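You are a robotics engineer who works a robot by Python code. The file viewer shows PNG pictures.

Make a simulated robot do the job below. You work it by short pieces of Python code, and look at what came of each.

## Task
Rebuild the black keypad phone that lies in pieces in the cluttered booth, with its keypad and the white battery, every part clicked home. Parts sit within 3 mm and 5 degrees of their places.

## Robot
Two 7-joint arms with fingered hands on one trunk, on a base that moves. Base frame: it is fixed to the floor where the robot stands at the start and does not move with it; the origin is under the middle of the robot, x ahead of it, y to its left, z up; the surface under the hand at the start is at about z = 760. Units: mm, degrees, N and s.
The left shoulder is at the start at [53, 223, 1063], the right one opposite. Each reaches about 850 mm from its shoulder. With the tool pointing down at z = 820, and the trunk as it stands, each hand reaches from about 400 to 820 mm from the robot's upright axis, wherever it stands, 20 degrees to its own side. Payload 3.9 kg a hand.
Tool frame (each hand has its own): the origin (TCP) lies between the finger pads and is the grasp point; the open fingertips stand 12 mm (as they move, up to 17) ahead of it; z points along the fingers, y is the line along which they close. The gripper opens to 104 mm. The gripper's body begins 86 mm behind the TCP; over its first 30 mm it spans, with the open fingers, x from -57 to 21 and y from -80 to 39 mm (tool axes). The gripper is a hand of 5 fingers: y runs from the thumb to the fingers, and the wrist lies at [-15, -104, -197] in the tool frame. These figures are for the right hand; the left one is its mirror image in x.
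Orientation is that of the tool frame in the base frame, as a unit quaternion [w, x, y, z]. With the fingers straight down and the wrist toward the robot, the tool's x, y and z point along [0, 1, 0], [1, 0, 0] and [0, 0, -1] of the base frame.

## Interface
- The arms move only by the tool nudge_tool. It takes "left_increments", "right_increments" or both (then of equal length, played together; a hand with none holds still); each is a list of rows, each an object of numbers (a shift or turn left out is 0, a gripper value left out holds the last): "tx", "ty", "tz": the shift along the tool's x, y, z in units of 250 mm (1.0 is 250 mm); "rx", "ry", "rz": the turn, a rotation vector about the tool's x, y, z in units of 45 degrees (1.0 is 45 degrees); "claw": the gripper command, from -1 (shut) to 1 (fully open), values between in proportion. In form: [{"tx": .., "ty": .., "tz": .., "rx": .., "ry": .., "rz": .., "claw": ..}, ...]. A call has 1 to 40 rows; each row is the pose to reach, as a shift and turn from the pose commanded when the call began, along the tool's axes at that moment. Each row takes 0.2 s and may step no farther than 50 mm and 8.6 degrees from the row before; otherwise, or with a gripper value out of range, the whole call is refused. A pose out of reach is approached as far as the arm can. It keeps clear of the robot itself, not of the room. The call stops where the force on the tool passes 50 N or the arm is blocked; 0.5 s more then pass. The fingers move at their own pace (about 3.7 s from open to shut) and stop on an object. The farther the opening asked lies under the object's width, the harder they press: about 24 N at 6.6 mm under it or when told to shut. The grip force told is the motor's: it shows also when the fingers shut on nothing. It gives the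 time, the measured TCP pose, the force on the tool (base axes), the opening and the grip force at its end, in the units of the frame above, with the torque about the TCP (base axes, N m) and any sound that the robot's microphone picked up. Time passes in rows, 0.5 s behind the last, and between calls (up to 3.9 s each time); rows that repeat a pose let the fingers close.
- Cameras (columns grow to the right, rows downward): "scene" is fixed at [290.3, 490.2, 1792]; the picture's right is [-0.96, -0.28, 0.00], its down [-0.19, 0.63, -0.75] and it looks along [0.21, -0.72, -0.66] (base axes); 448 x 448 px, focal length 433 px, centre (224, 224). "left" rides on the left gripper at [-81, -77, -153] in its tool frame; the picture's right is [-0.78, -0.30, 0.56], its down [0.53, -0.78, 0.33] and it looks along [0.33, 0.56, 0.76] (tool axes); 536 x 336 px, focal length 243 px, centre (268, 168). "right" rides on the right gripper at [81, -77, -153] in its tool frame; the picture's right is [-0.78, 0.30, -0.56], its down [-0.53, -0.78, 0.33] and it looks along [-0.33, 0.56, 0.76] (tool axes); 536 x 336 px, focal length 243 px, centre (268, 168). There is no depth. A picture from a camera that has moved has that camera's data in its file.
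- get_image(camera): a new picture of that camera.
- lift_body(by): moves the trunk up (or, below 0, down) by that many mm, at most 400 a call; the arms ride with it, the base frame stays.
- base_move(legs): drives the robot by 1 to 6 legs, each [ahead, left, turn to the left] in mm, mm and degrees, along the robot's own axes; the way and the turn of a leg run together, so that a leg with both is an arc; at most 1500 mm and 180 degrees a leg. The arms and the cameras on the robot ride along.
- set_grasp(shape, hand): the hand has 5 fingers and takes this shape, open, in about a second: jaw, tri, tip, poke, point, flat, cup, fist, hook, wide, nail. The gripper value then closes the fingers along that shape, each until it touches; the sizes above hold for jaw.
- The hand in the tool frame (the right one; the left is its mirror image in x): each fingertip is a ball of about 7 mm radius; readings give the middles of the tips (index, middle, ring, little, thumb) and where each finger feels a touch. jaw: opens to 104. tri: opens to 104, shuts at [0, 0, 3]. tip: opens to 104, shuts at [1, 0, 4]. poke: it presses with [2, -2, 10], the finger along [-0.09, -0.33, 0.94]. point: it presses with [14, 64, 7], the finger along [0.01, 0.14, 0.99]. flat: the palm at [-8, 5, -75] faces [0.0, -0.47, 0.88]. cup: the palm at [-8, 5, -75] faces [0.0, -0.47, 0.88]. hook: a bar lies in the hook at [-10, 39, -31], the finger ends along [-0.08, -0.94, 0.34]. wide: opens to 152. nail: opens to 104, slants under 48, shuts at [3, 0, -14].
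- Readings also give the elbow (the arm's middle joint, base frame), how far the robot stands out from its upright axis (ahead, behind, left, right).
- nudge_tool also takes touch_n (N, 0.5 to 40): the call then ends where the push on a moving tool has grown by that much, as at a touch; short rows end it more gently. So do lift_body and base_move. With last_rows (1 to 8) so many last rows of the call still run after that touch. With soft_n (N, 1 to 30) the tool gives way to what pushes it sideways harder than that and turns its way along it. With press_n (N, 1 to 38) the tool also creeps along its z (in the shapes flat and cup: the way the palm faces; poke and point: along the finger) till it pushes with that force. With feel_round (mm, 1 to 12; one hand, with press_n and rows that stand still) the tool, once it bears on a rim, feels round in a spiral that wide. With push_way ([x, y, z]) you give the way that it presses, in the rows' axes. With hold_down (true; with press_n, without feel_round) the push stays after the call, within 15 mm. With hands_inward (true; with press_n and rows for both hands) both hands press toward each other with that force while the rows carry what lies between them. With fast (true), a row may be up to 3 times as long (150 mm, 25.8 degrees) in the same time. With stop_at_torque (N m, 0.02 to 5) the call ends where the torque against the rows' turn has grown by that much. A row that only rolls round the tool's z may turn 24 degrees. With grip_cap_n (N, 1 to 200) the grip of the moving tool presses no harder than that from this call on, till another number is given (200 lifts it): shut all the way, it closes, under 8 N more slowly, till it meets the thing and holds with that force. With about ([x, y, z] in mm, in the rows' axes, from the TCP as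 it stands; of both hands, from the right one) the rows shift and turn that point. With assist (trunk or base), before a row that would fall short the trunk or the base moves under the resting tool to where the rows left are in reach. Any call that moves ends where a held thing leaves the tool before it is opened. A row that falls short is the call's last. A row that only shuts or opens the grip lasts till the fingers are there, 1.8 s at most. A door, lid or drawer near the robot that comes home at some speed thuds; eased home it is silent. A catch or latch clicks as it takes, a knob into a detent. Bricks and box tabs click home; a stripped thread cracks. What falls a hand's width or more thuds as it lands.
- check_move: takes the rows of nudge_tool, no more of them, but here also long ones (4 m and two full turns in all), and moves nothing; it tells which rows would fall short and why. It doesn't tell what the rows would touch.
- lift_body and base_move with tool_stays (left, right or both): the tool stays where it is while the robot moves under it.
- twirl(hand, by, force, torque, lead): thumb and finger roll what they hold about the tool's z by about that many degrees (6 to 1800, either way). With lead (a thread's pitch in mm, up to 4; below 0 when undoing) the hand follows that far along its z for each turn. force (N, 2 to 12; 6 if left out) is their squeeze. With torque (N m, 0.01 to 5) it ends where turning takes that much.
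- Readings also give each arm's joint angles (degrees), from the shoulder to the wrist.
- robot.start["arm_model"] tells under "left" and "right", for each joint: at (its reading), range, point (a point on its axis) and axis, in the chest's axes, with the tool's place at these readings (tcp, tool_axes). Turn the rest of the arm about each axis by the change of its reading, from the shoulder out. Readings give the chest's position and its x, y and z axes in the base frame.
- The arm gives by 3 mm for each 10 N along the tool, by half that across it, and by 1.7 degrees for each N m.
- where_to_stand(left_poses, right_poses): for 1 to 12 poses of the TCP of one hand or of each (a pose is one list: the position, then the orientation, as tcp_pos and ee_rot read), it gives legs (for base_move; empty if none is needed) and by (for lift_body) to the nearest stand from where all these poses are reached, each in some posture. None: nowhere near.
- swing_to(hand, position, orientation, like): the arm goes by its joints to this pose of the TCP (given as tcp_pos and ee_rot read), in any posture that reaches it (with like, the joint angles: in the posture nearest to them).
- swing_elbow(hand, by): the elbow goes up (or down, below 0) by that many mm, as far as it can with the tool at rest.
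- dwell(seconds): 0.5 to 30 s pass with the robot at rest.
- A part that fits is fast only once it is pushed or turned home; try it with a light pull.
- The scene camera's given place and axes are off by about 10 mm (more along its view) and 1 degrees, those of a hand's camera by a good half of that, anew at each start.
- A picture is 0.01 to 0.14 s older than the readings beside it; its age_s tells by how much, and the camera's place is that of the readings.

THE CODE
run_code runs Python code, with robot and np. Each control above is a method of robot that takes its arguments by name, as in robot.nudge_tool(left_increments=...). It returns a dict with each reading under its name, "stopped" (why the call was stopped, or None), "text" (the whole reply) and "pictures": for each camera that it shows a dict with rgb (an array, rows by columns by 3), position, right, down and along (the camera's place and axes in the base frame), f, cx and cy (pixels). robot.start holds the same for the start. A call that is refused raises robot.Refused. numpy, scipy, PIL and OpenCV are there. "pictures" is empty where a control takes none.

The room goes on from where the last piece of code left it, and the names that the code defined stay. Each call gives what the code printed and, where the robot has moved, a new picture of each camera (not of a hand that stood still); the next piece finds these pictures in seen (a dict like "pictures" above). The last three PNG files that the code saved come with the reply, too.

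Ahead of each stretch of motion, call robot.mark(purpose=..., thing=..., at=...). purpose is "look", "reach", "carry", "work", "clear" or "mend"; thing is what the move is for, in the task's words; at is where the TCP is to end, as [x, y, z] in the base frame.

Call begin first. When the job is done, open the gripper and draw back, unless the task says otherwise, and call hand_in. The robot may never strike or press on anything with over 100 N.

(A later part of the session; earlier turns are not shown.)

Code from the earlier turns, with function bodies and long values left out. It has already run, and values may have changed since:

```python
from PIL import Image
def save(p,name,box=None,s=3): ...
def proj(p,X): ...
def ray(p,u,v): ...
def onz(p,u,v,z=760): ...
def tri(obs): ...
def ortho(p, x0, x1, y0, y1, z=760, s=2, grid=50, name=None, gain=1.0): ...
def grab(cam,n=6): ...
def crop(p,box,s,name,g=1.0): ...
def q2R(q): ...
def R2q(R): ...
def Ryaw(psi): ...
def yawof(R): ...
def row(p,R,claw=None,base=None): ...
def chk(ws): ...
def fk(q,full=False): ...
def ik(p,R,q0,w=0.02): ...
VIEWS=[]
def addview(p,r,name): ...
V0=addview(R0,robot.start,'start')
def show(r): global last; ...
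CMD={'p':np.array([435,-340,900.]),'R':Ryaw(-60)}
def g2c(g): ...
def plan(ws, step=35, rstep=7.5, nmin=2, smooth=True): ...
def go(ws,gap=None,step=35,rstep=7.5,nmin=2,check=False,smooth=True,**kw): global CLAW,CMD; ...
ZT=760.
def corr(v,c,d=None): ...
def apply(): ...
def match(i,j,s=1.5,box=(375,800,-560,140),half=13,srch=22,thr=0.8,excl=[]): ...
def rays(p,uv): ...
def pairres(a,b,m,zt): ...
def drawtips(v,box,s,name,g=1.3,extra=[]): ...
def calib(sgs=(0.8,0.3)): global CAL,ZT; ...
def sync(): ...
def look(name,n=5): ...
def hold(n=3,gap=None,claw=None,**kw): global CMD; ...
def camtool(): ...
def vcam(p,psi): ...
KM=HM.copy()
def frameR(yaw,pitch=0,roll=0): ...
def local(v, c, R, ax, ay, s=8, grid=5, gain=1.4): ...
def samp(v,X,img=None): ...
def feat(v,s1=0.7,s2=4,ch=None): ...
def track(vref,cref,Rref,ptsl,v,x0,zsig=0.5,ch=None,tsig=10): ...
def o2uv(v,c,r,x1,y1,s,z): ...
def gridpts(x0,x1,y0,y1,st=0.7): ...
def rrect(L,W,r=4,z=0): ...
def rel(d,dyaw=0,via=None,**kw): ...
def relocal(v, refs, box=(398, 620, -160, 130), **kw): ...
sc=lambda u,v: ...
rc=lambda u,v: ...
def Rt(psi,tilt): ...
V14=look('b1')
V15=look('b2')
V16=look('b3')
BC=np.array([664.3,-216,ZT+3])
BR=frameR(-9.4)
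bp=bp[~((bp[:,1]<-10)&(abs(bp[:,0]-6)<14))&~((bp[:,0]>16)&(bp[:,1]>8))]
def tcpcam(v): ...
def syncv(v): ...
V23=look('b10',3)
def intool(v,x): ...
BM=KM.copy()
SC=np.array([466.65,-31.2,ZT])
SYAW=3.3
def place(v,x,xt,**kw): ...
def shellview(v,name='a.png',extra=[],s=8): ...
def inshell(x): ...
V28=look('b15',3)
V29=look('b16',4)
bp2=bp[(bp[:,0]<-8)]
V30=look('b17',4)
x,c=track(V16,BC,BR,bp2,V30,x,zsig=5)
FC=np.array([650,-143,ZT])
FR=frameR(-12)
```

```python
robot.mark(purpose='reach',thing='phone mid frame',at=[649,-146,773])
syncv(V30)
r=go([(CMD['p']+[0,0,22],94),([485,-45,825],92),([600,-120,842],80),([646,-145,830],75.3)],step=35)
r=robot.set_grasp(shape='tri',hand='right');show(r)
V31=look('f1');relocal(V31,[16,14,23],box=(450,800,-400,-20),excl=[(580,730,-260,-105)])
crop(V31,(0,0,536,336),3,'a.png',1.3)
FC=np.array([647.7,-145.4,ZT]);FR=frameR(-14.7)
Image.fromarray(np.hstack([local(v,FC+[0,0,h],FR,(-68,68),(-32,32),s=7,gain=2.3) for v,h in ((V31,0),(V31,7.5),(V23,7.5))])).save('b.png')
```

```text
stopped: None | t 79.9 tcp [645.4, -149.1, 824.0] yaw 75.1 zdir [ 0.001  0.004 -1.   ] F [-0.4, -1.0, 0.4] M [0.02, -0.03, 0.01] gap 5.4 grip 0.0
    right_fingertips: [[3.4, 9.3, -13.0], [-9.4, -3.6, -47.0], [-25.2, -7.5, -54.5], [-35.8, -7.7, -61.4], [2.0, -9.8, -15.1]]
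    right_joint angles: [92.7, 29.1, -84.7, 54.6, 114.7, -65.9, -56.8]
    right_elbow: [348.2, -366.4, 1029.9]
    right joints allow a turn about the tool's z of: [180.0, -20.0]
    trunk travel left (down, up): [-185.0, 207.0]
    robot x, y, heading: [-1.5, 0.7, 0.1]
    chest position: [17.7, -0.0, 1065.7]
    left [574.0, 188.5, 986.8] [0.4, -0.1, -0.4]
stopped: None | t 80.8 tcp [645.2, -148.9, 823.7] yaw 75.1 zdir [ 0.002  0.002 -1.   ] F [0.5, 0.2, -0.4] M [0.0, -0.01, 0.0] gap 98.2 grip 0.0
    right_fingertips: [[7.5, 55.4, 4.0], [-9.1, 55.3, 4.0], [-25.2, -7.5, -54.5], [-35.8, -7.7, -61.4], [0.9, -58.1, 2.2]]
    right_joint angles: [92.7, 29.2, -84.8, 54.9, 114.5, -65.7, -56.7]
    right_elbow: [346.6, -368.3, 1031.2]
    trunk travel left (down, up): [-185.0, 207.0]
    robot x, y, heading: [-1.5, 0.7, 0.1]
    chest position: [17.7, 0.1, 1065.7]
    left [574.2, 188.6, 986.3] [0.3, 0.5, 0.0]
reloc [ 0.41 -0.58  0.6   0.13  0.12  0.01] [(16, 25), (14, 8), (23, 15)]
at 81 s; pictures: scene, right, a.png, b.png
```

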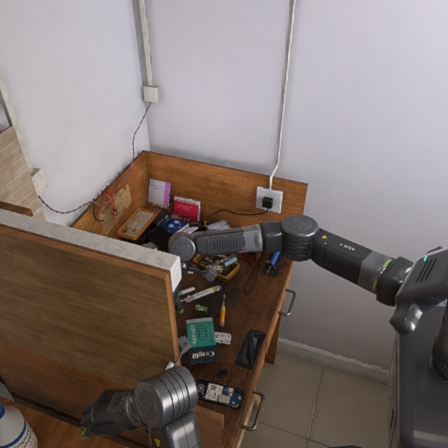

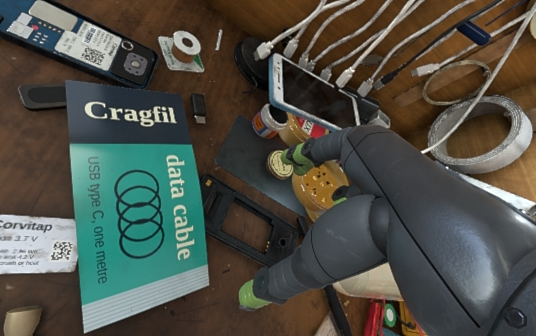

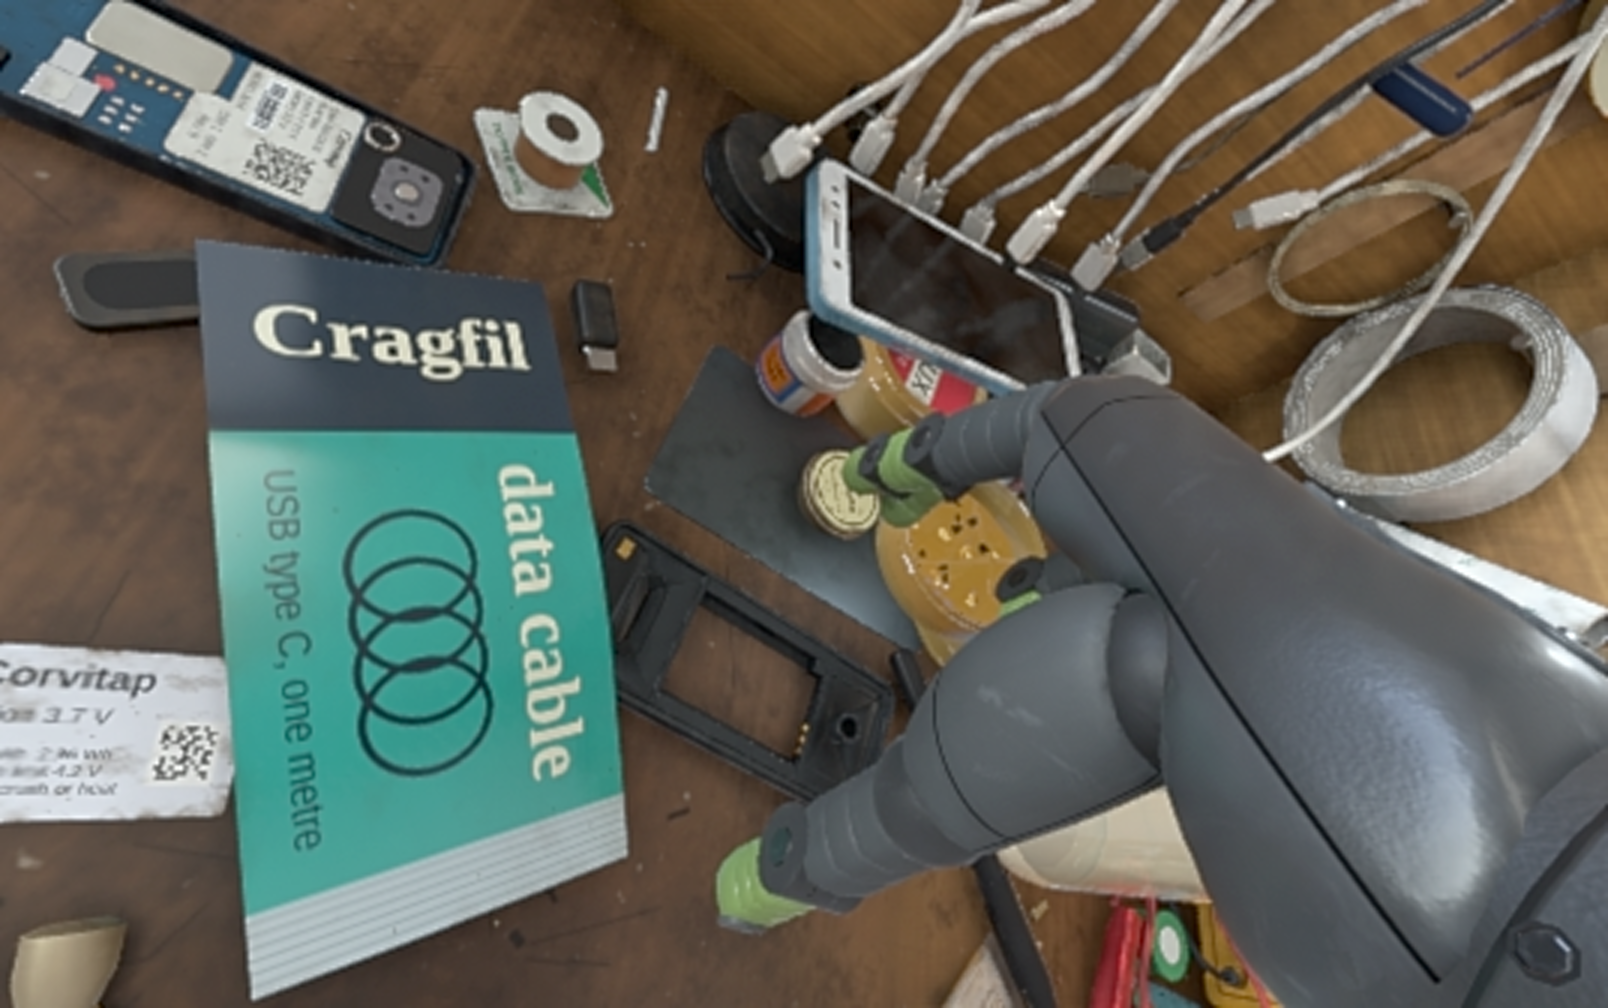

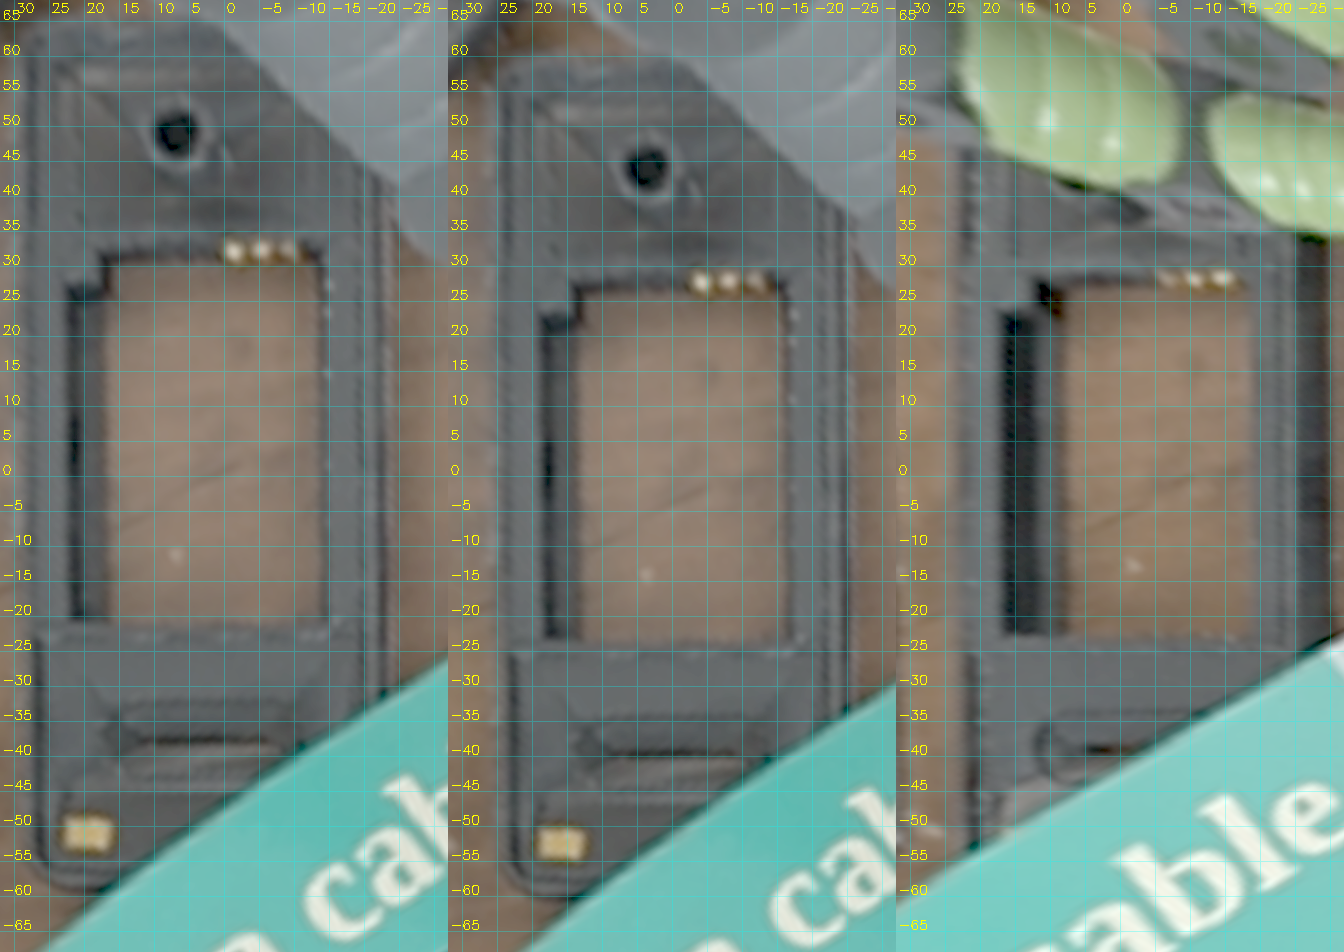

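```python
syncv(V31)
FC=FC+FR@[0.3,1.2,0];FYAW=-14.4;FR=frameR(FYAW);print(FC)
r=go([([FC[0],FC[1],805],90+FYAW),([FC[0],FC[1],783],90+FYAW)],gap=60,step=8)
V32=look('f2');V32['mask']=KM;relocal(V32,[31,16,23],box=(450,800,-400,-20),excl=[(580,730,-260,-105)])
print(tcpcam(V32)[0])
drawtips(V32,(170,120,340,290),6,'a.png',g=1.8)
Image.fromarray(np.hstack([local(v,FC+[0,0,h],FR,(-68,68),(-32,32),s=7,gain=2.3) for v,h in ((V31,0),(V32,0),(V31,6.8),(V32,6.8))])).save('b.png')
```

```text
[ 648.29468986 -144.31540608  760.01473409]
stopped: None | t 82.7 tcp [648.7, -144.7, 782.2] yaw 75.5 zdir [ 0.002  0.002 -1.   ] F [-1.1, 0.5, -0.5] M [-0.03, 0.01, 0.0] gap 60.4 grip 0.0
    right_fingertips: [[9.6, 38.0, 3.1], [-9.1, 36.8, 4.5], [-25.2, -7.5, -54.5], [-36.0, -8.9, -61.3], [0.0, -36.2, 2.9]]
    right_joint angles: [88.5, 26.9, -83.8, 51.1, 113.6, -63.9, -60.4]
    right_elbow: [352.0, -353.4, 1006.7]
    right joints allow a turn about the tool's z of: [170.0, -20.0]
    trunk travel left (down, up): [-185.0, 207.0]
    robot x, y, heading: [-1.5, 0.7, 0.1]
    chest position: [17.6, 0.1, 1065.7]
    left [574.1, 188.6, 986.4] [-0.1, 0.4, 0.7]
reloc [-0.41 -1.62  1.7   0.17  0.01  0.04] [(31, 66), (16, 11), (23, 4)]
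[ 647.5925147  -143.11496869  782.12434072]
at 83 s; pictures: scene, right, a.png, b.png
```

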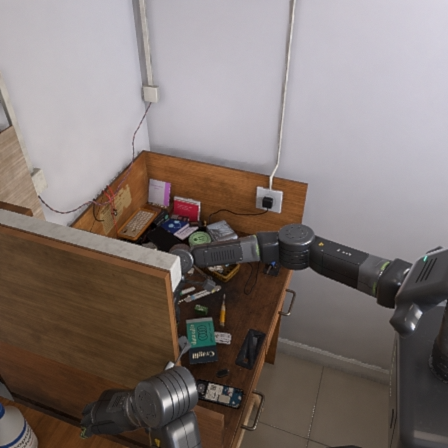

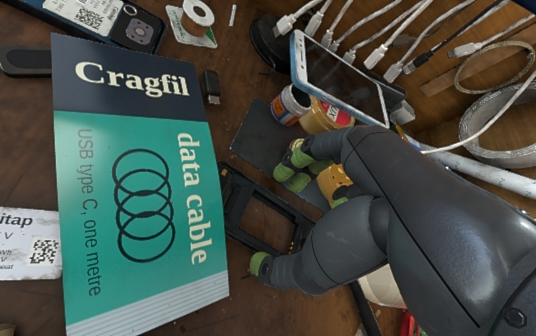

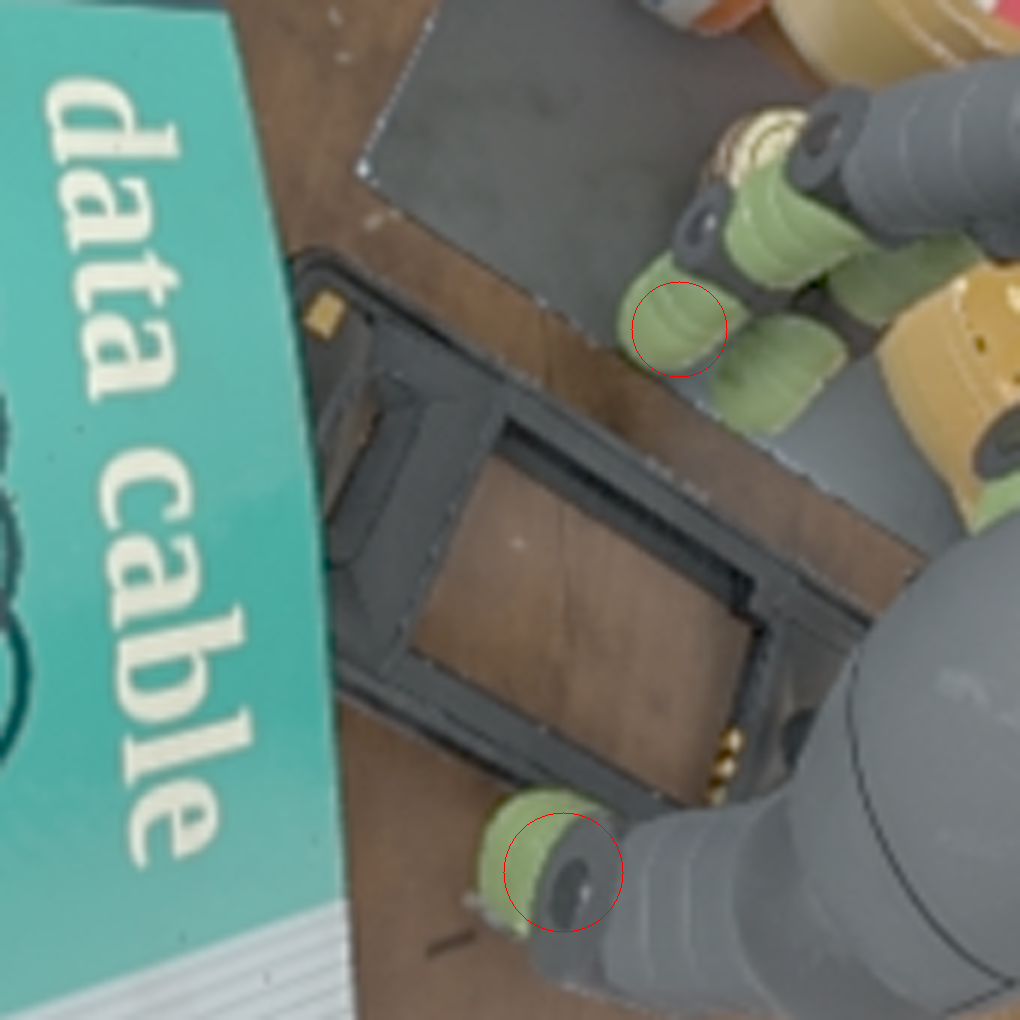

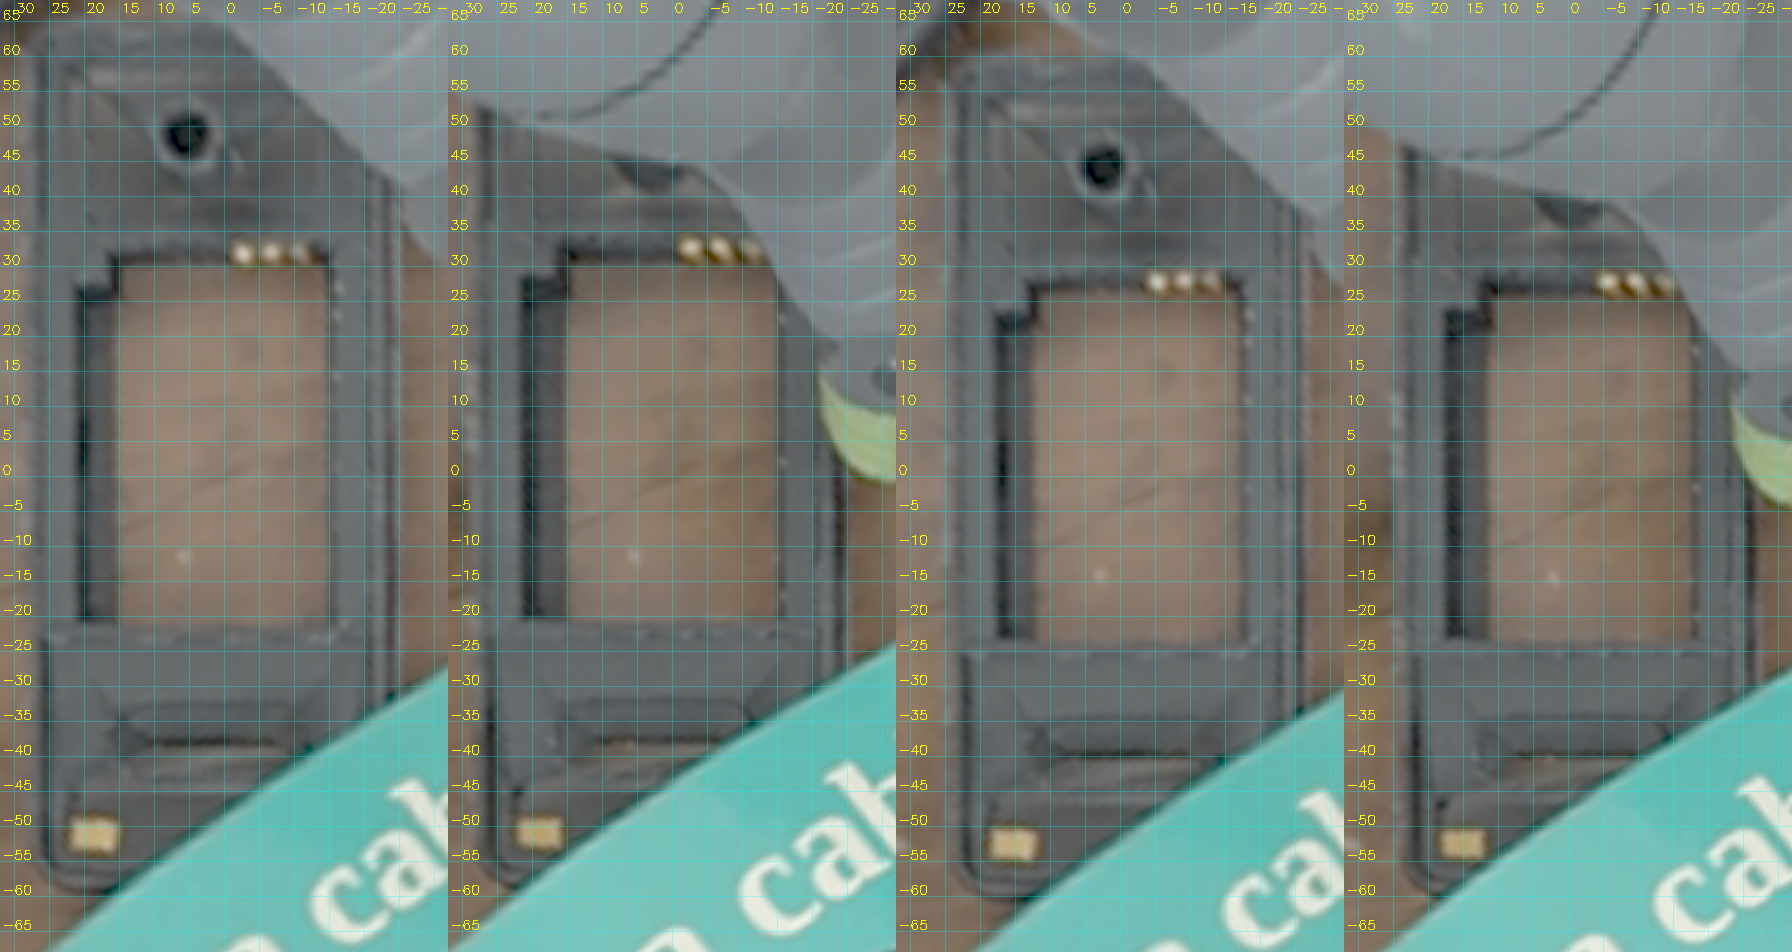

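```python
r=rel([0.3,-0.8,-9.3],gap=56,step=3,touch_n=2)
r=hold(2,claw=-1,grip_cap_n=10)
V33=look('f3');V33['mask']=KM;relocal(V33,[31,32],box=(450,800,-400,-20),excl=[(580,730,-260,-105)])
print(tcpcam(V33)[0])
drawtips(V33,(170,120,340,290),6,'a.png',g=1.8)
Image.fromarray(np.hstack([local(v,FC+[0,0,h],FR,(-68,68),(-32,32),s=7,gain=2.3) for v,h in ((V33,0),(V33,6.8),(V32,6.8))])).save('b.png')
```

```text
stopped: None | t 84.1 tcp [650.3, -144.6, 772.9] yaw 75.5 zdir [ 0.002  0.002 -1.   ] F [-0.2, -0.1, -0.2] M [0.0, 0.02, 0.02] gap 56.5 grip 0.1
    right_fingertips: [[8.6, 35.1, 3.9], [-9.2, 35.2, 4.1], [-25.2, -7.5, -54.5], [-37.6, -7.5, -62.1], [0.3, -36.2, 2.5]]
    right_joint angles: [87.5, 26.3, -83.5, 49.7, 113.5, -63.6, -61.6]
    right_elbow: [351.0, -351.0, 1002.9]
    right joints allow a turn about the tool's z of: [170.0, -20.0]
    trunk travel left (down, up): [-185.0, 207.0]
    robot x, y, heading: [-1.5, 0.7, 0.1]
    chest position: [17.7, 0.1, 1065.7]
    left [574.2, 188.6, 986.3] [0.4, 0.2, -0.7]
stopped: None | t 85.5 tcp [650.6, -145.0, 772.6] yaw 75.5 zdir [ 0.002  0.002 -1.   ] F [-0.6, 0.5, 1.7] M [-0.05, -0.03, -0.01] gap 44.0 grip 5.8
    right_mean force: [0.06, -0.15, 0.51]
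    right_fingertips: [[8.5, 29.2, 3.9], [-9.6, 28.4, 3.5], [-25.0, -7.2, -60.9], [-35.9, -6.6, -65.9], [-0.3, -30.5, 3.1]]
    right_touch: [[9.1, 24.7, 6.9], [-8.2, 25.0, 6.8], -, -, [-0.5, -26.4, 7.4]]
    right_joint angles: [87.6, 26.2, -83.5, 49.7, 113.5, -63.7, -61.5]
    right_elbow: [351.0, -351.0, 1002.9]
    right joints allow a turn about the tool's z of: [170.0, -20.0]
    trunk travel left (down, up): [-185.0, 207.0]
    robot x, y, heading: [-1.5, 0.7, 0.1]
    chest position: [17.5, 0.2, 1065.7]
    left [574.1, 188.8, 986.3] [0.2, -0.1, -0.3]
reloc [-1.09 -0.5   0.61  0.08 -0.05 -0.06] [(31, 50), (32, 68)]
[ 649.11626847 -143.37744077  773.14122247]
at 86 s; pictures: scene, right, a.png, b.png
```

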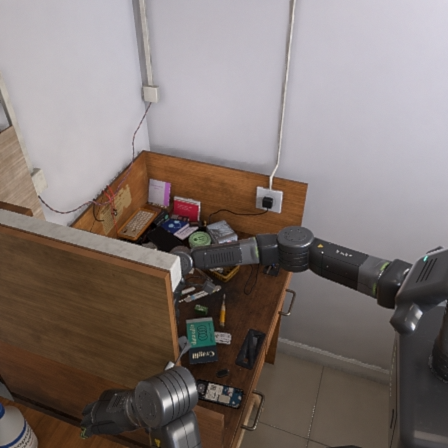

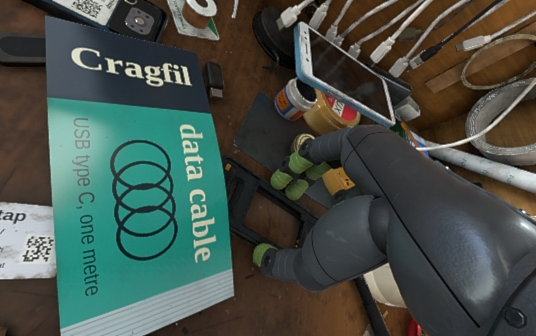

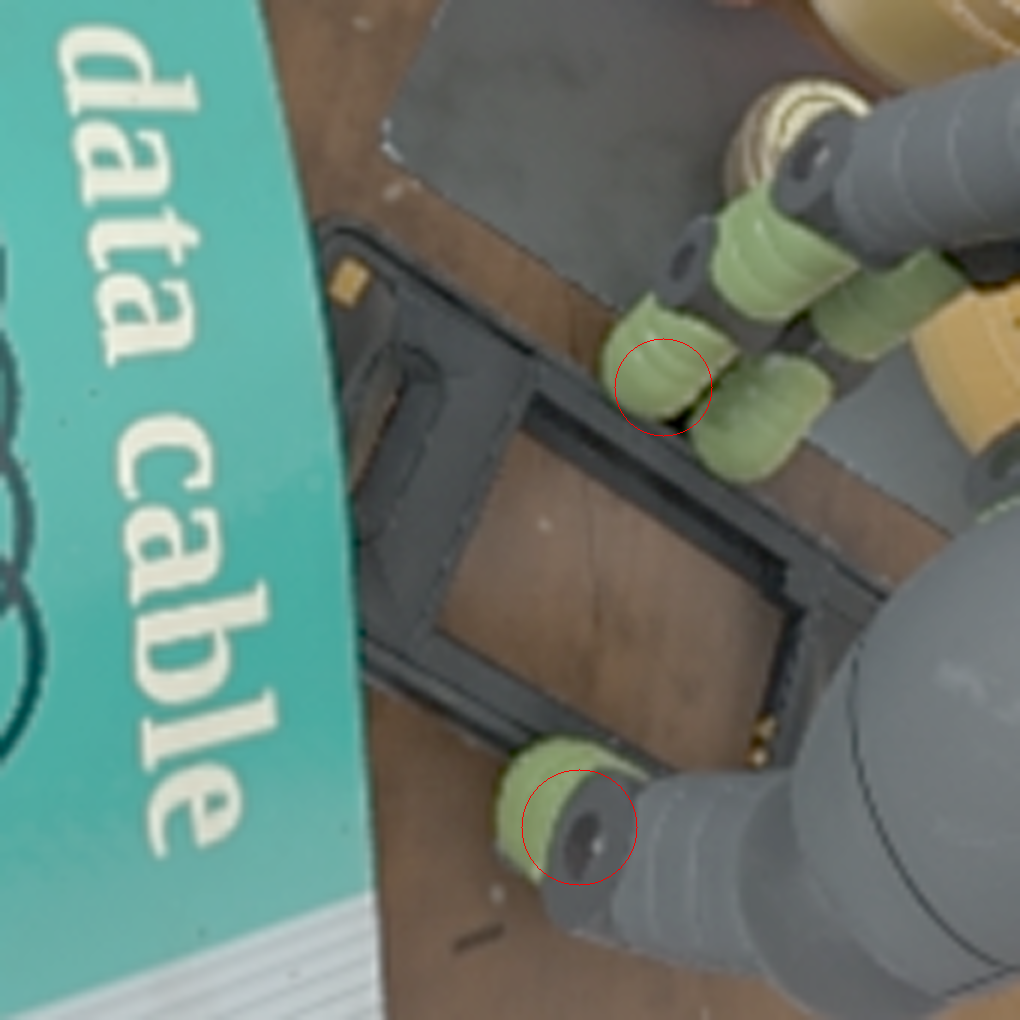

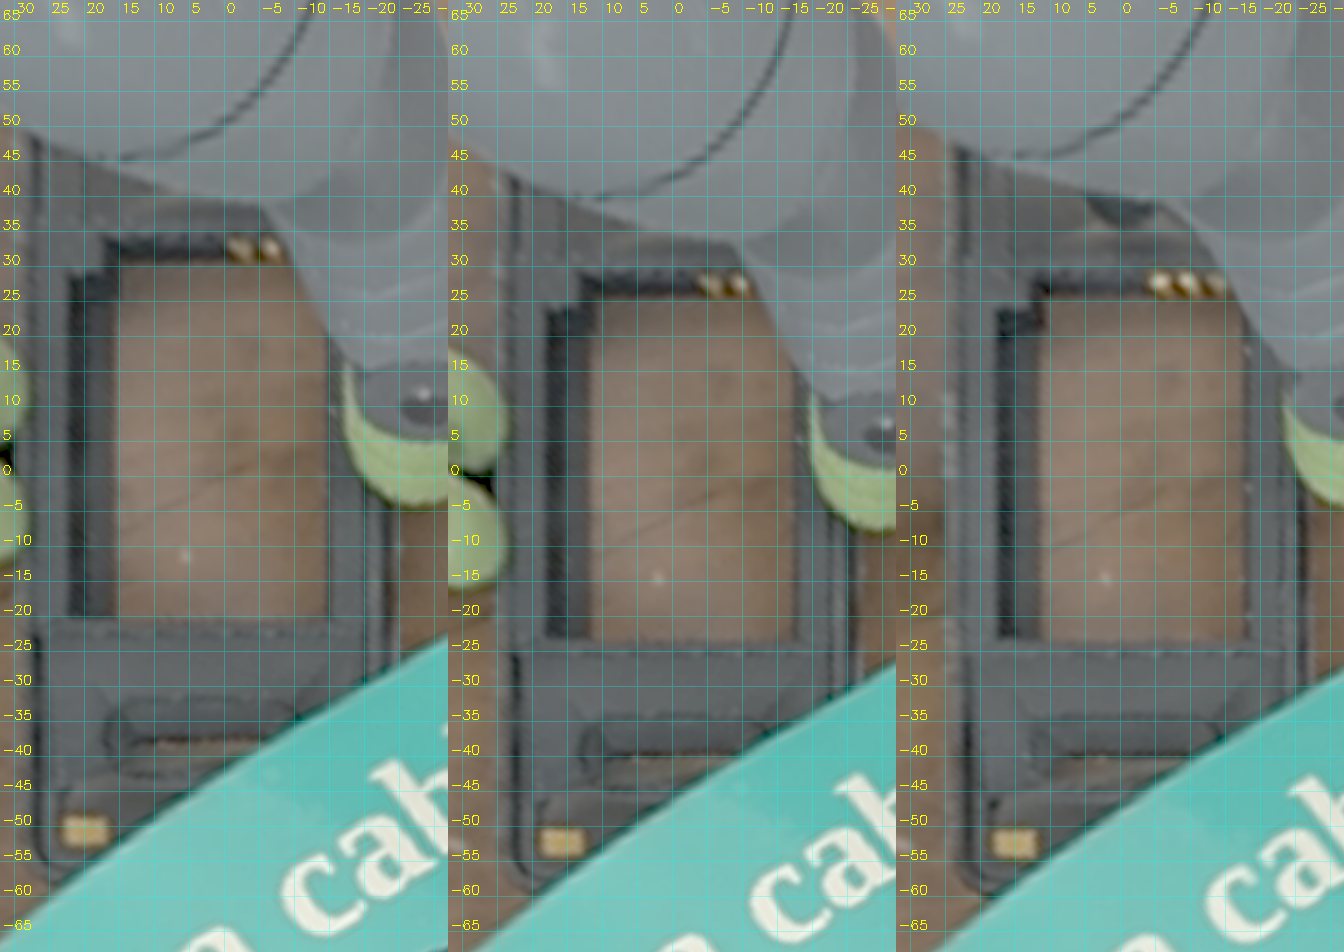

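```python
robot.mark(purpose='carry',thing='phone mid frame',at=[465,-33,781])
r=rel([13,-4,18],via=[0,0,14],step=5)
V34=look('f4',4);V34['mask']=BM;relocal(V34,[31,32],box=(450,800,-400,-20),excl=[(580,760,-200,-90)])
fp=gridpts(-57,34,-22,23,.7)
fp=fp[((fp[:,0]<-24.5)&(fp[:,0]>-44.5-0.58*fp[:,1]))|((fp[:,1]>14.5)&(fp[:,0]>=-24.5))|((fp[:,0]>27.5)&(fp[:,1]>-8))]
FT=FC+[0,0,6.5]
for v,d in ((V33,[0,0,0]),(V34,[13,-4,17])):
    x,c=track(V32,FT,FR,fp,v,np.r_[FT+d,FYAW,0,0],zsig=2,tsig=4);print(x.round(2),c,tcpcam(v)[0],intool(v,x))
drawtips(V34,(170,120,340,290),6,'a.png',g=1.8)
```

```text
stopped: stopped in row 4 (right hand): the held thing left the tool; the commanded pose is now the measured one | t 86.6 tcp [651.3, -145.8, 787.3] yaw 75.5 zdir [ 0.002  0.002 -1.   ] F [-0.3, -1.0, 0.1] M [0.02, 0.01, -0.01] gap 28.6 grip 0.0
    right_fingertips: [[8.4, 21.3, 3.6], [-10.0, 21.3, 4.0], [-25.7, -7.3, -56.2], [-36.0, -7.6, -63.9], [0.2, -21.0, 3.4]]
    right_joint angles: [88.8, 26.5, -83.0, 49.9, 113.3, -65.0, -60.8]
    right_elbow: [351.4, -351.4, 1009.9]
    right joints allow a turn about the tool's z of: [170.0, -20.0]
    trunk travel left (down, up): [-184.0, 207.0]
    robot x, y, heading: [-1.5, 0.7, 0.1]
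    chest position: [17.7, 0.2, 1065.7]
    stopped in row 4 (right hand): the held thing left the tool; the commanded pose is now the measured one
    left [574.2, 188.6, 986.3] [0.8, 0.3, -0.5]
reloc [-0.46 -0.36  1.43  0.11 -0.08  0.15] [(31, 59), (32, 76)]
[ 648.52 -143.88  766.56  -14.81   -0.1    -1.  ] 0.9173552483223936 [ 649.11626847 -143.37744077  773.14122247] [ 0.45 -0.65  6.58]
[ 658.17 -150.98  783.16  -18.36    0.57   -0.46] 0.1283035776018494 [ 650.754252   -145.04527325  787.31724636] [-8.67 -3.93  4.11]
at 87 s; pictures: scene, right, a.png
```

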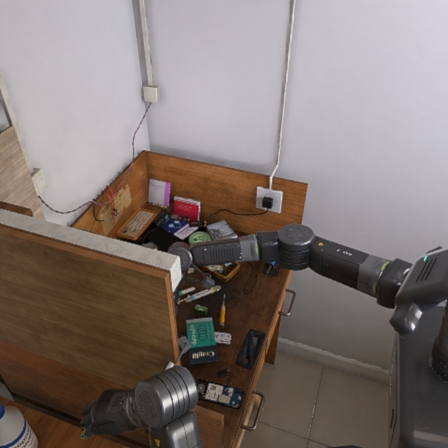

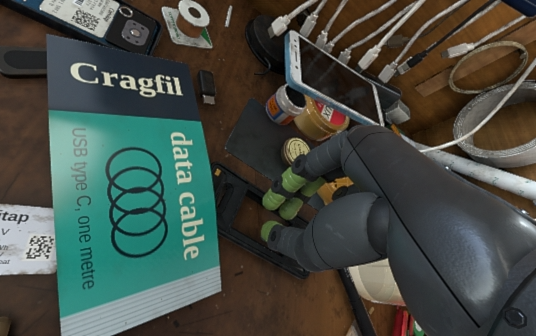

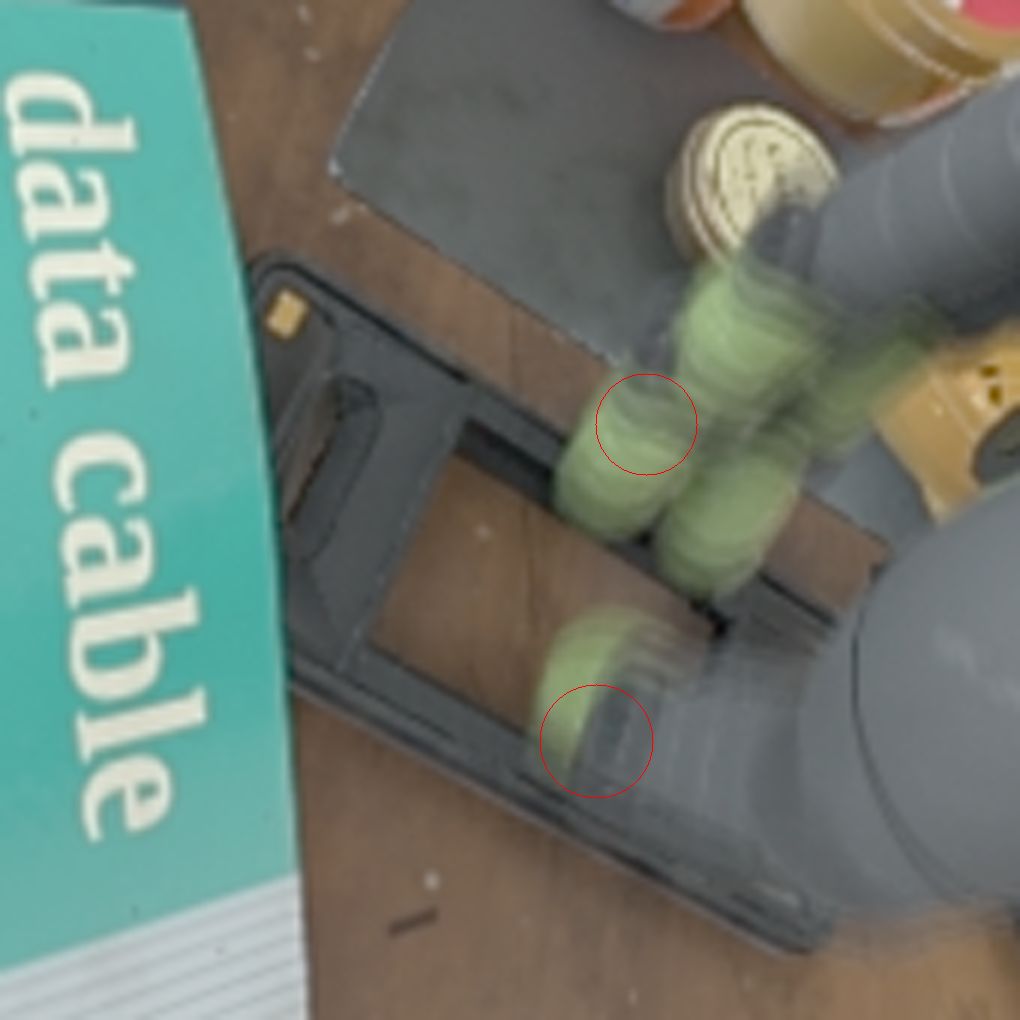

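```python
robot.mark(purpose='mend',thing='phone mid frame',at=[648.5,-144,770.5])
VIEWS.pop();V34=look('f4',4);V34['mask']=BM;relocal(V34,[31,32],box=(450,800,-400,-20),excl=[(580,760,-200,-90)])
fpn=fp[fp[:,0]<-12]
x,c=track(V32,FT,FR,fpn,V34,np.r_[FT,FYAW,0,0],zsig=.1,tsig=.3);print(x.round(2),c,tcpcam(V34)[0])
Image.fromarray(local(V34,x[:3],frameR(x[3]),(-68,68),(-32,32),s=6,gain=2.3)).save('b.png')
assert c>.7
syncv(V34);CMD['R']=tcpcam(V34)[1]
r=hold(1,gap=56)
r=go([([x[0],x[1],779],90+x[3]),([x[0],x[1],773.5],90+x[3])],step=5)
r=rel([0,0,-1],nmin=5,press_n=3)
```

```text
reloc [-0.49 -0.34  1.47  0.11 -0.07  0.14] [(31, 59), (32, 76)]
[ 648.04 -146.03  766.52  -14.68    0.03    0.01] 0.9176462759779925 [ 650.76055026 -145.04016242  787.27000028]
stopped: None | t 88.5 tcp [651.4, -145.9, 787.1] yaw 75.5 zdir [ 0.002  0.002 -1.   ] F [-0.1, 0.0, -0.4] M [-0.01, -0.03, 0.0] gap 54.7 grip 0.1
    right_mean force: [-0.09, -0.08, 0.02]
    right_fingertips: [[9.0, 35.0, 3.8], [-8.7, 34.5, 3.4], [-25.5, -8.6, -55.6], [-35.6, -7.7, -61.7], [0.5, -35.4, 3.4]]
    right_joint angles: [88.8, 26.5, -83.0, 49.9, 113.3, -65.0, -60.8]
    right_elbow: [350.5, -350.5, 1009.0]
    right joints allow a turn about the tool's z of: [170.0, -20.0]
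    trunk travel left (down, up): [-184.0, 207.0]
    robot x, y, heading: [-1.5, 0.7, 0.1]
    chest position: [17.7, 0.1, 1065.7]
    left [574.2, 188.7, 986.3] [1.0, 0.2, 0.2]
stopped: None | t 90.0 tcp [647.9, -145.8, 773.5] yaw 75.5 zdir [ 0.002  0.002 -1.   ] F [0.2, -0.4, 0.1] M [-0.03, -0.02, 0.01] gap 54.8 grip 0.1
    right_fingertips: [[9.0, 35.0, 3.8], [-8.7, 34.5, 3.4], [-25.5, -8.6, -55.6], [-35.6, -7.7, -61.7], [0.5, -35.4, 3.4]]
    right_joint angles: [87.3, 26.8, -82.8, 50.6, 112.8, -63.8, -61.1]
    right_elbow: [350.9, -356.1, 1004.2]
    right joints allow a turn about the tool's z of: [170.0, -20.0]
    trunk travel left (down, up): [-184.0, 207.0]
    robot x, y, heading: [-1.5, 0.7, 0.1]
    chest position: [17.7, 0.1, 1065.7]
    left [574.2, 188.6, 986.3] [-0.4, 0.0, -0.8]
stopped: None | t 91.2 tcp [647.8, -146.0, 772.9] yaw 75.3 zdir [ 0.002 -0.    -1.   ] F [-0.6, -0.2, 4.1] M [-0.04, 0.03, 0.06] gap 56.6 grip 0.0
    right_fingertips: [[9.0, 34.9, 2.2], [-8.7, 34.5, 3.4], [-25.5, -8.6, -55.6], [-35.6, -7.7, -61.7], [0.5, -35.4, 3.4]]
    right_touch: [-, [-12.7, 33.7, 11.9], -, -, [4.2, -40.9, 11.8]]
    right_joint angles: [87.1, 26.7, -82.8, 50.4, 112.5, -63.4, -60.8]
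    right_elbow: [347.9, -352.0, 1003.0]
    right joints allow a turn about the tool's z of: [170.0, -20.0]
    trunk travel left (down, up): [-184.0, 207.0]
    robot x, y, heading: [-1.5, 0.7, 0.1]
    chest position: [16.6, 0.9, 1065.3]
    left [574.0, 189.8, 986.6] [0.2, -0.6, 0.0]
at 91 s; pictures: scene, right, b.png
```

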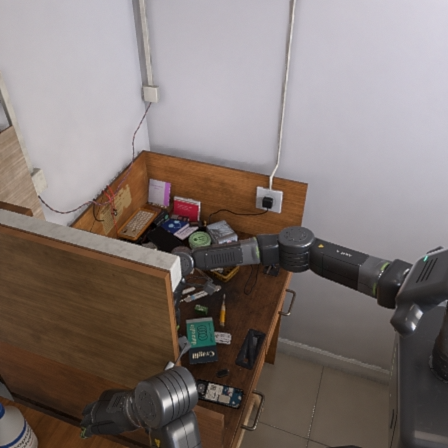

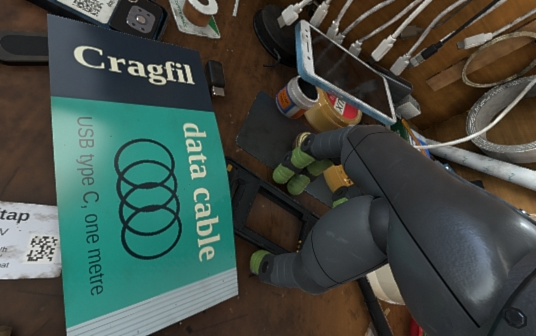

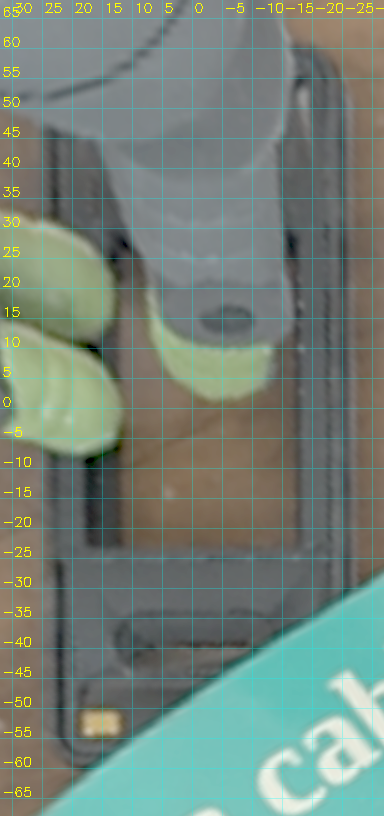

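```python
FX=x.copy()
r=go([([x[0],x[1],815],90+x[3])],step=20)
r=robot.set_grasp(shape='nail',hand='right');show(r)
V35=look('f5',3);relocal(V35,[31,32],box=(450,800,-400,-20),excl=[(580,760,-200,-90)])
x,c=track(V32,FT,FR,fp,V35,FX,zsig=.1,tsig=.3);print(x.round(2),c,tcpcam(V35)[0]);FX=x.copy()
syncv(V35)
gp=x[:3]+frameR(x[3])@[-0.5,0,0]
r=go([([gp[0],gp[1],790],Rt(90+x[3],0.8)),([gp[0],gp[1],763],Rt(90+x[3],0.8))],gap=50,step=7)
V36=look('f6',3);V36['mask']=KM;relocal(V36,[31,32],box=(450,800,-400,-20),excl=[(580,760,-200,-90)])
x,c=track(V32,FT,FR,fp,V36,FX,zsig=.1,tsig=.3);print(x.round(2),c,tcpcam(V36)[0],intool(V36,x))
drawtips(V36,(170,120,340,290),6,'a.png',g=1.8)
```

```text
stopped: None | t 92.3 tcp [648.6, -144.8, 813.3] yaw 75.3 zdir [ 0.002 -0.002 -1.   ] F [-1.0, -0.4, -0.1] M [-0.01, -0.01, -0.03] gap 57.6 grip 0.0
    right_fingertips: [[8.9, 35.1, 2.9], [-8.7, 34.5, 3.4], [-25.5, -8.6, -55.6], [-35.6, -7.7, -61.7], [-0.1, -35.5, 3.9]]
    right_joint angles: [90.5, 27.8, -81.6, 53.0, 111.6, -66.6, -57.2]
    right_elbow: [349.0, -358.3, 1020.7]
    right joints allow a turn about the tool's z of: [170.0, -20.0]
    trunk travel left (down, up): [-184.0, 207.0]
    robot x, y, heading: [-1.5, 0.7, 0.1]
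    chest position: [18.4, 0.4, 1066.6]
    left [574.1, 189.6, 986.9] [-0.2, -0.1, -0.5]
stopped: None | t 93.2 tcp [648.1, -144.7, 811.4] yaw 75.3 zdir [ 0.002 -0.002 -1.   ] F [0.0, 0.4, 0.7] M [-0.01, -0.01, -0.01] gap 102.6 grip 0.0
    right_fingertips: [[0.2, 57.7, 2.7], [-8.6, -4.8, -42.7], [-25.5, -8.6, -55.6], [-35.6, -7.7, -61.7], [0.5, -59.2, 2.0]]
    right_joint angles: [90.5, 27.8, -81.6, 52.9, 111.7, -66.5, -57.3]
    right_elbow: [349.0, -358.3, 1020.7]
    trunk travel left (down, up): [-184.0, 207.0]
    robot x, y, heading: [-1.5, 0.7, 0.1]
    chest position: [18.4, 0.4, 1066.6]
    left [574.1, 189.6, 986.8] [-0.2, 0.0, -1.2]
reloc [-1.06 -0.43  0.99  0.02 -0.01 -0.06] [(31, 84), (32, 54)]
[ 648.21 -145.61  766.52  -14.31   -0.04    0.01] 0.9195021455500546 [ 648.14005823 -144.67762274  812.33471536]
stopped: None | t 95.5 tcp [648.2, -147.4, 764.3] yaw 75.8 zdir [ 0.005  0.009 -1.   ] F [-0.7, 0.6, -0.1] M [0.0, -0.03, 0.0] gap 49.8 grip 0.1
    right_fingertips: [[-0.3, 32.6, -12.2], [-8.8, -4.2, -47.8], [-23.1, -6.9, -56.1], [-35.6, -7.7, -61.7], [0.0, -32.7, -13.2]]
    right_joint angles: [85.8, 26.8, -82.1, 50.1, 112.7, -63.0, -62.5]
    right_elbow: [348.4, -352.7, 998.4]
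    right joints allow a turn about the tool's z of: [170.0, -20.0]
    trunk travel left (down, up): [-184.0, 207.0]
    robot x, y, heading: [-1.5, 0.7, 0.1]
    chest position: [16.7, -0.7, 1067.9]
    left [574.9, 189.6, 986.9] [0.5, -0.3, 0.2]
reloc [-0.21  0.16 -0.16  0.03  0.02 -0.06] [(31, 29), (32, 40)]
[ 648.34 -145.91  766.51  -14.17    0.1    -0.14] 0.5277842904425539 [ 647.02774152 -146.10983871  763.37730355] [-1.23  0.55 -3.12]
at 96 s; pictures: scene, right, a.png
```

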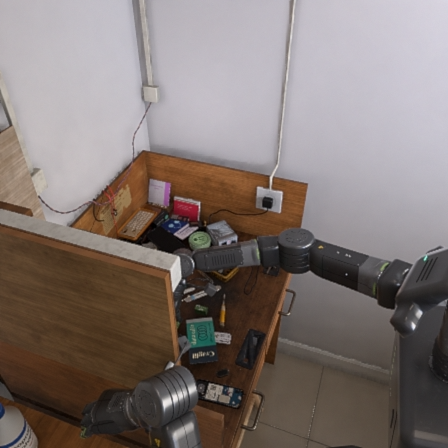

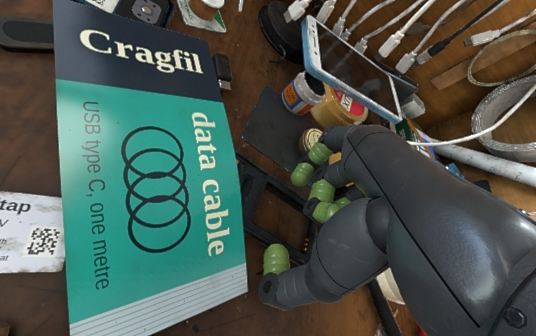

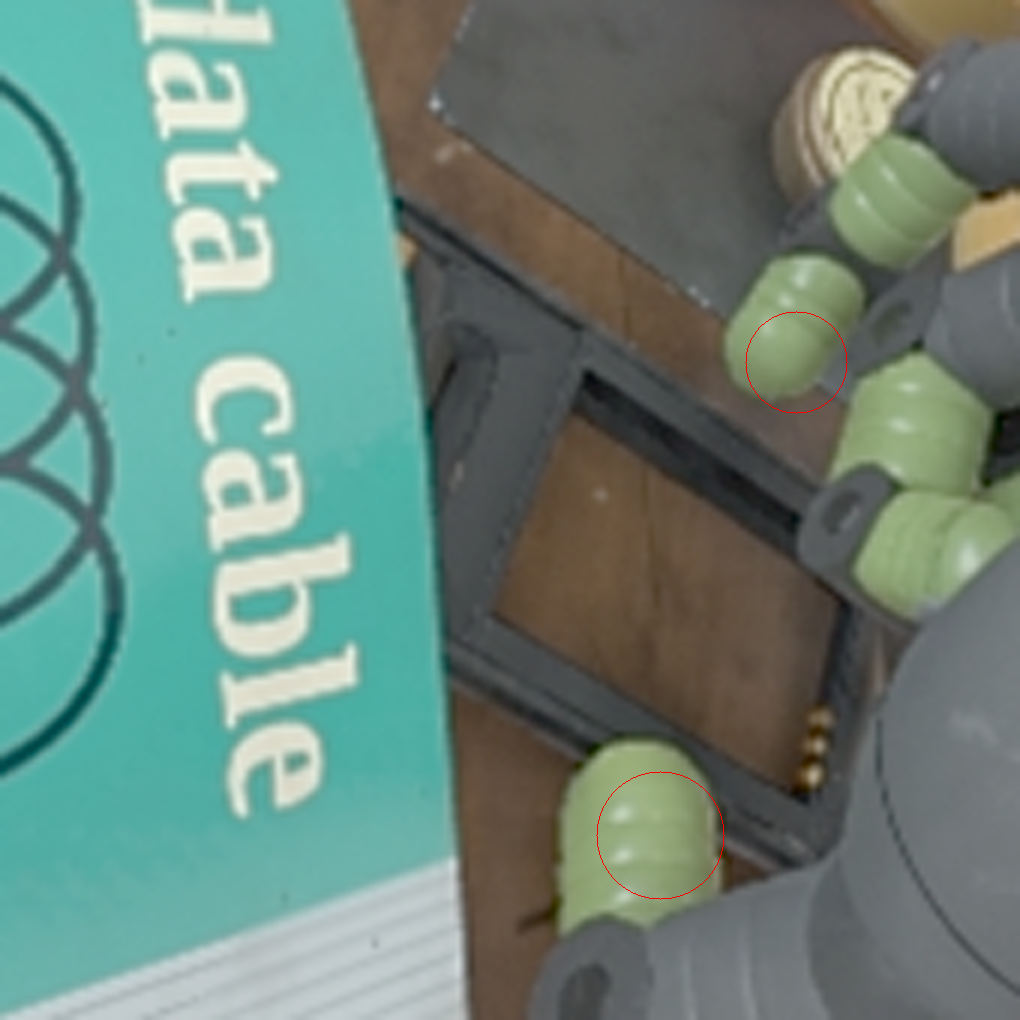

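```python
r=rel([0,0.5,-7],nmin=6,press_n=5)
r=hold(3,claw=-1,grip_cap_n=6,press_n=5)
V37=look('f7',3);V37['mask']=KM;relocal(V37,[36,32],box=(450,800,-400,-20),excl=[(580,760,-200,-90)])
fp2=fp[(fp[:,0]>-36)&~((fp[:,0]>15)&(fp[:,1]>8))]
x,c=track(V32,FT,FR,fp2,V37,FX,zsig=.5,tsig=1);print(x.round(2),c,tcpcam(V37)[0],intool(V37,x))
drawtips(V37,(170,120,340,290),6,'a.png',g=1.8)
```

```text
stopped: None | t 96.9 tcp [648.7, -146.2, 753.6] yaw 75.8 zdir [ 0.009  0.009 -1.   ] F [-2.3, -1.3, 9.5] M [-0.11, 0.0, 0.0] gap 49.4 grip 0.2
    right_fingertips: [[0.9, 32.0, -13.6], [-8.8, -4.2, -47.8], [-23.1, -6.9, -56.1], [-35.6, -7.7, -61.7], [0.9, -32.6, -14.4]]
    right_touch: [[3.8, 29.5, -5.2], -, -, -, [-2.5, -28.0, -6.2]]
    right_joint angles: [84.8, 25.9, -81.7, 48.5, 112.4, -62.6, -63.6]
    right_elbow: [349.4, -347.9, 990.5]
    right joints allow a turn about the tool's z of: [170.0, -20.0]
    trunk travel left (down, up): [-184.0, 207.0]
    robot x, y, heading: [-1.5, 0.7, 0.1]
    chest position: [16.1, -0.3, 1067.9]
    left [574.5, 189.6, 986.4] [0.6, -0.4, -0.1]
stopped: None | t 98.4 tcp [648.0, -146.2, 753.2] yaw 75.8 zdir [ 0.009  0.011 -1.   ] F [-0.4, -1.0, 4.2] M [-0.07, 0.0, -0.01] gap 44.9 grip 6.4
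    right_mean force: [0.18, -0.81, 3.91]
    right_fingertips: [[1.1, 29.4, -13.4], [-8.8, -4.6, -55.7], [-25.2, -6.0, -63.3], [-36.0, -6.8, -68.9], [1.1, -29.8, -15.8]]
    right_touch: [[1.0, 26.0, -11.7], -, -, -, [0.3, -25.2, -10.5]]
    right_joint angles: [84.7, 26.1, -81.6, 48.8, 112.3, -62.6, -63.6]
    right_elbow: [346.8, -350.0, 990.1]
    right joints allow a turn about the tool's z of: [170.0, -20.0]
    trunk travel left (down, up): [-184.0, 207.0]
    robot x, y, heading: [-1.5, 0.7, 0.1]
    chest position: [17.1, -0.6, 1065.3]
    left [574.8, 189.8, 986.7] [-0.7, 0.5, 0.5]
reloc [ 0.35 -0.69  0.99  0.15  0.01 -0.06] [(36, 58), (32, 30)]
[ 650.25 -145.29  766.39  -12.11    1.71   -2.88] 0.6774839660484553 [ 647.96332387 -145.74802531  753.13475153] [ -2.18   1.2  -13.22]
at 98 s; pictures: scene, right, a.png
```

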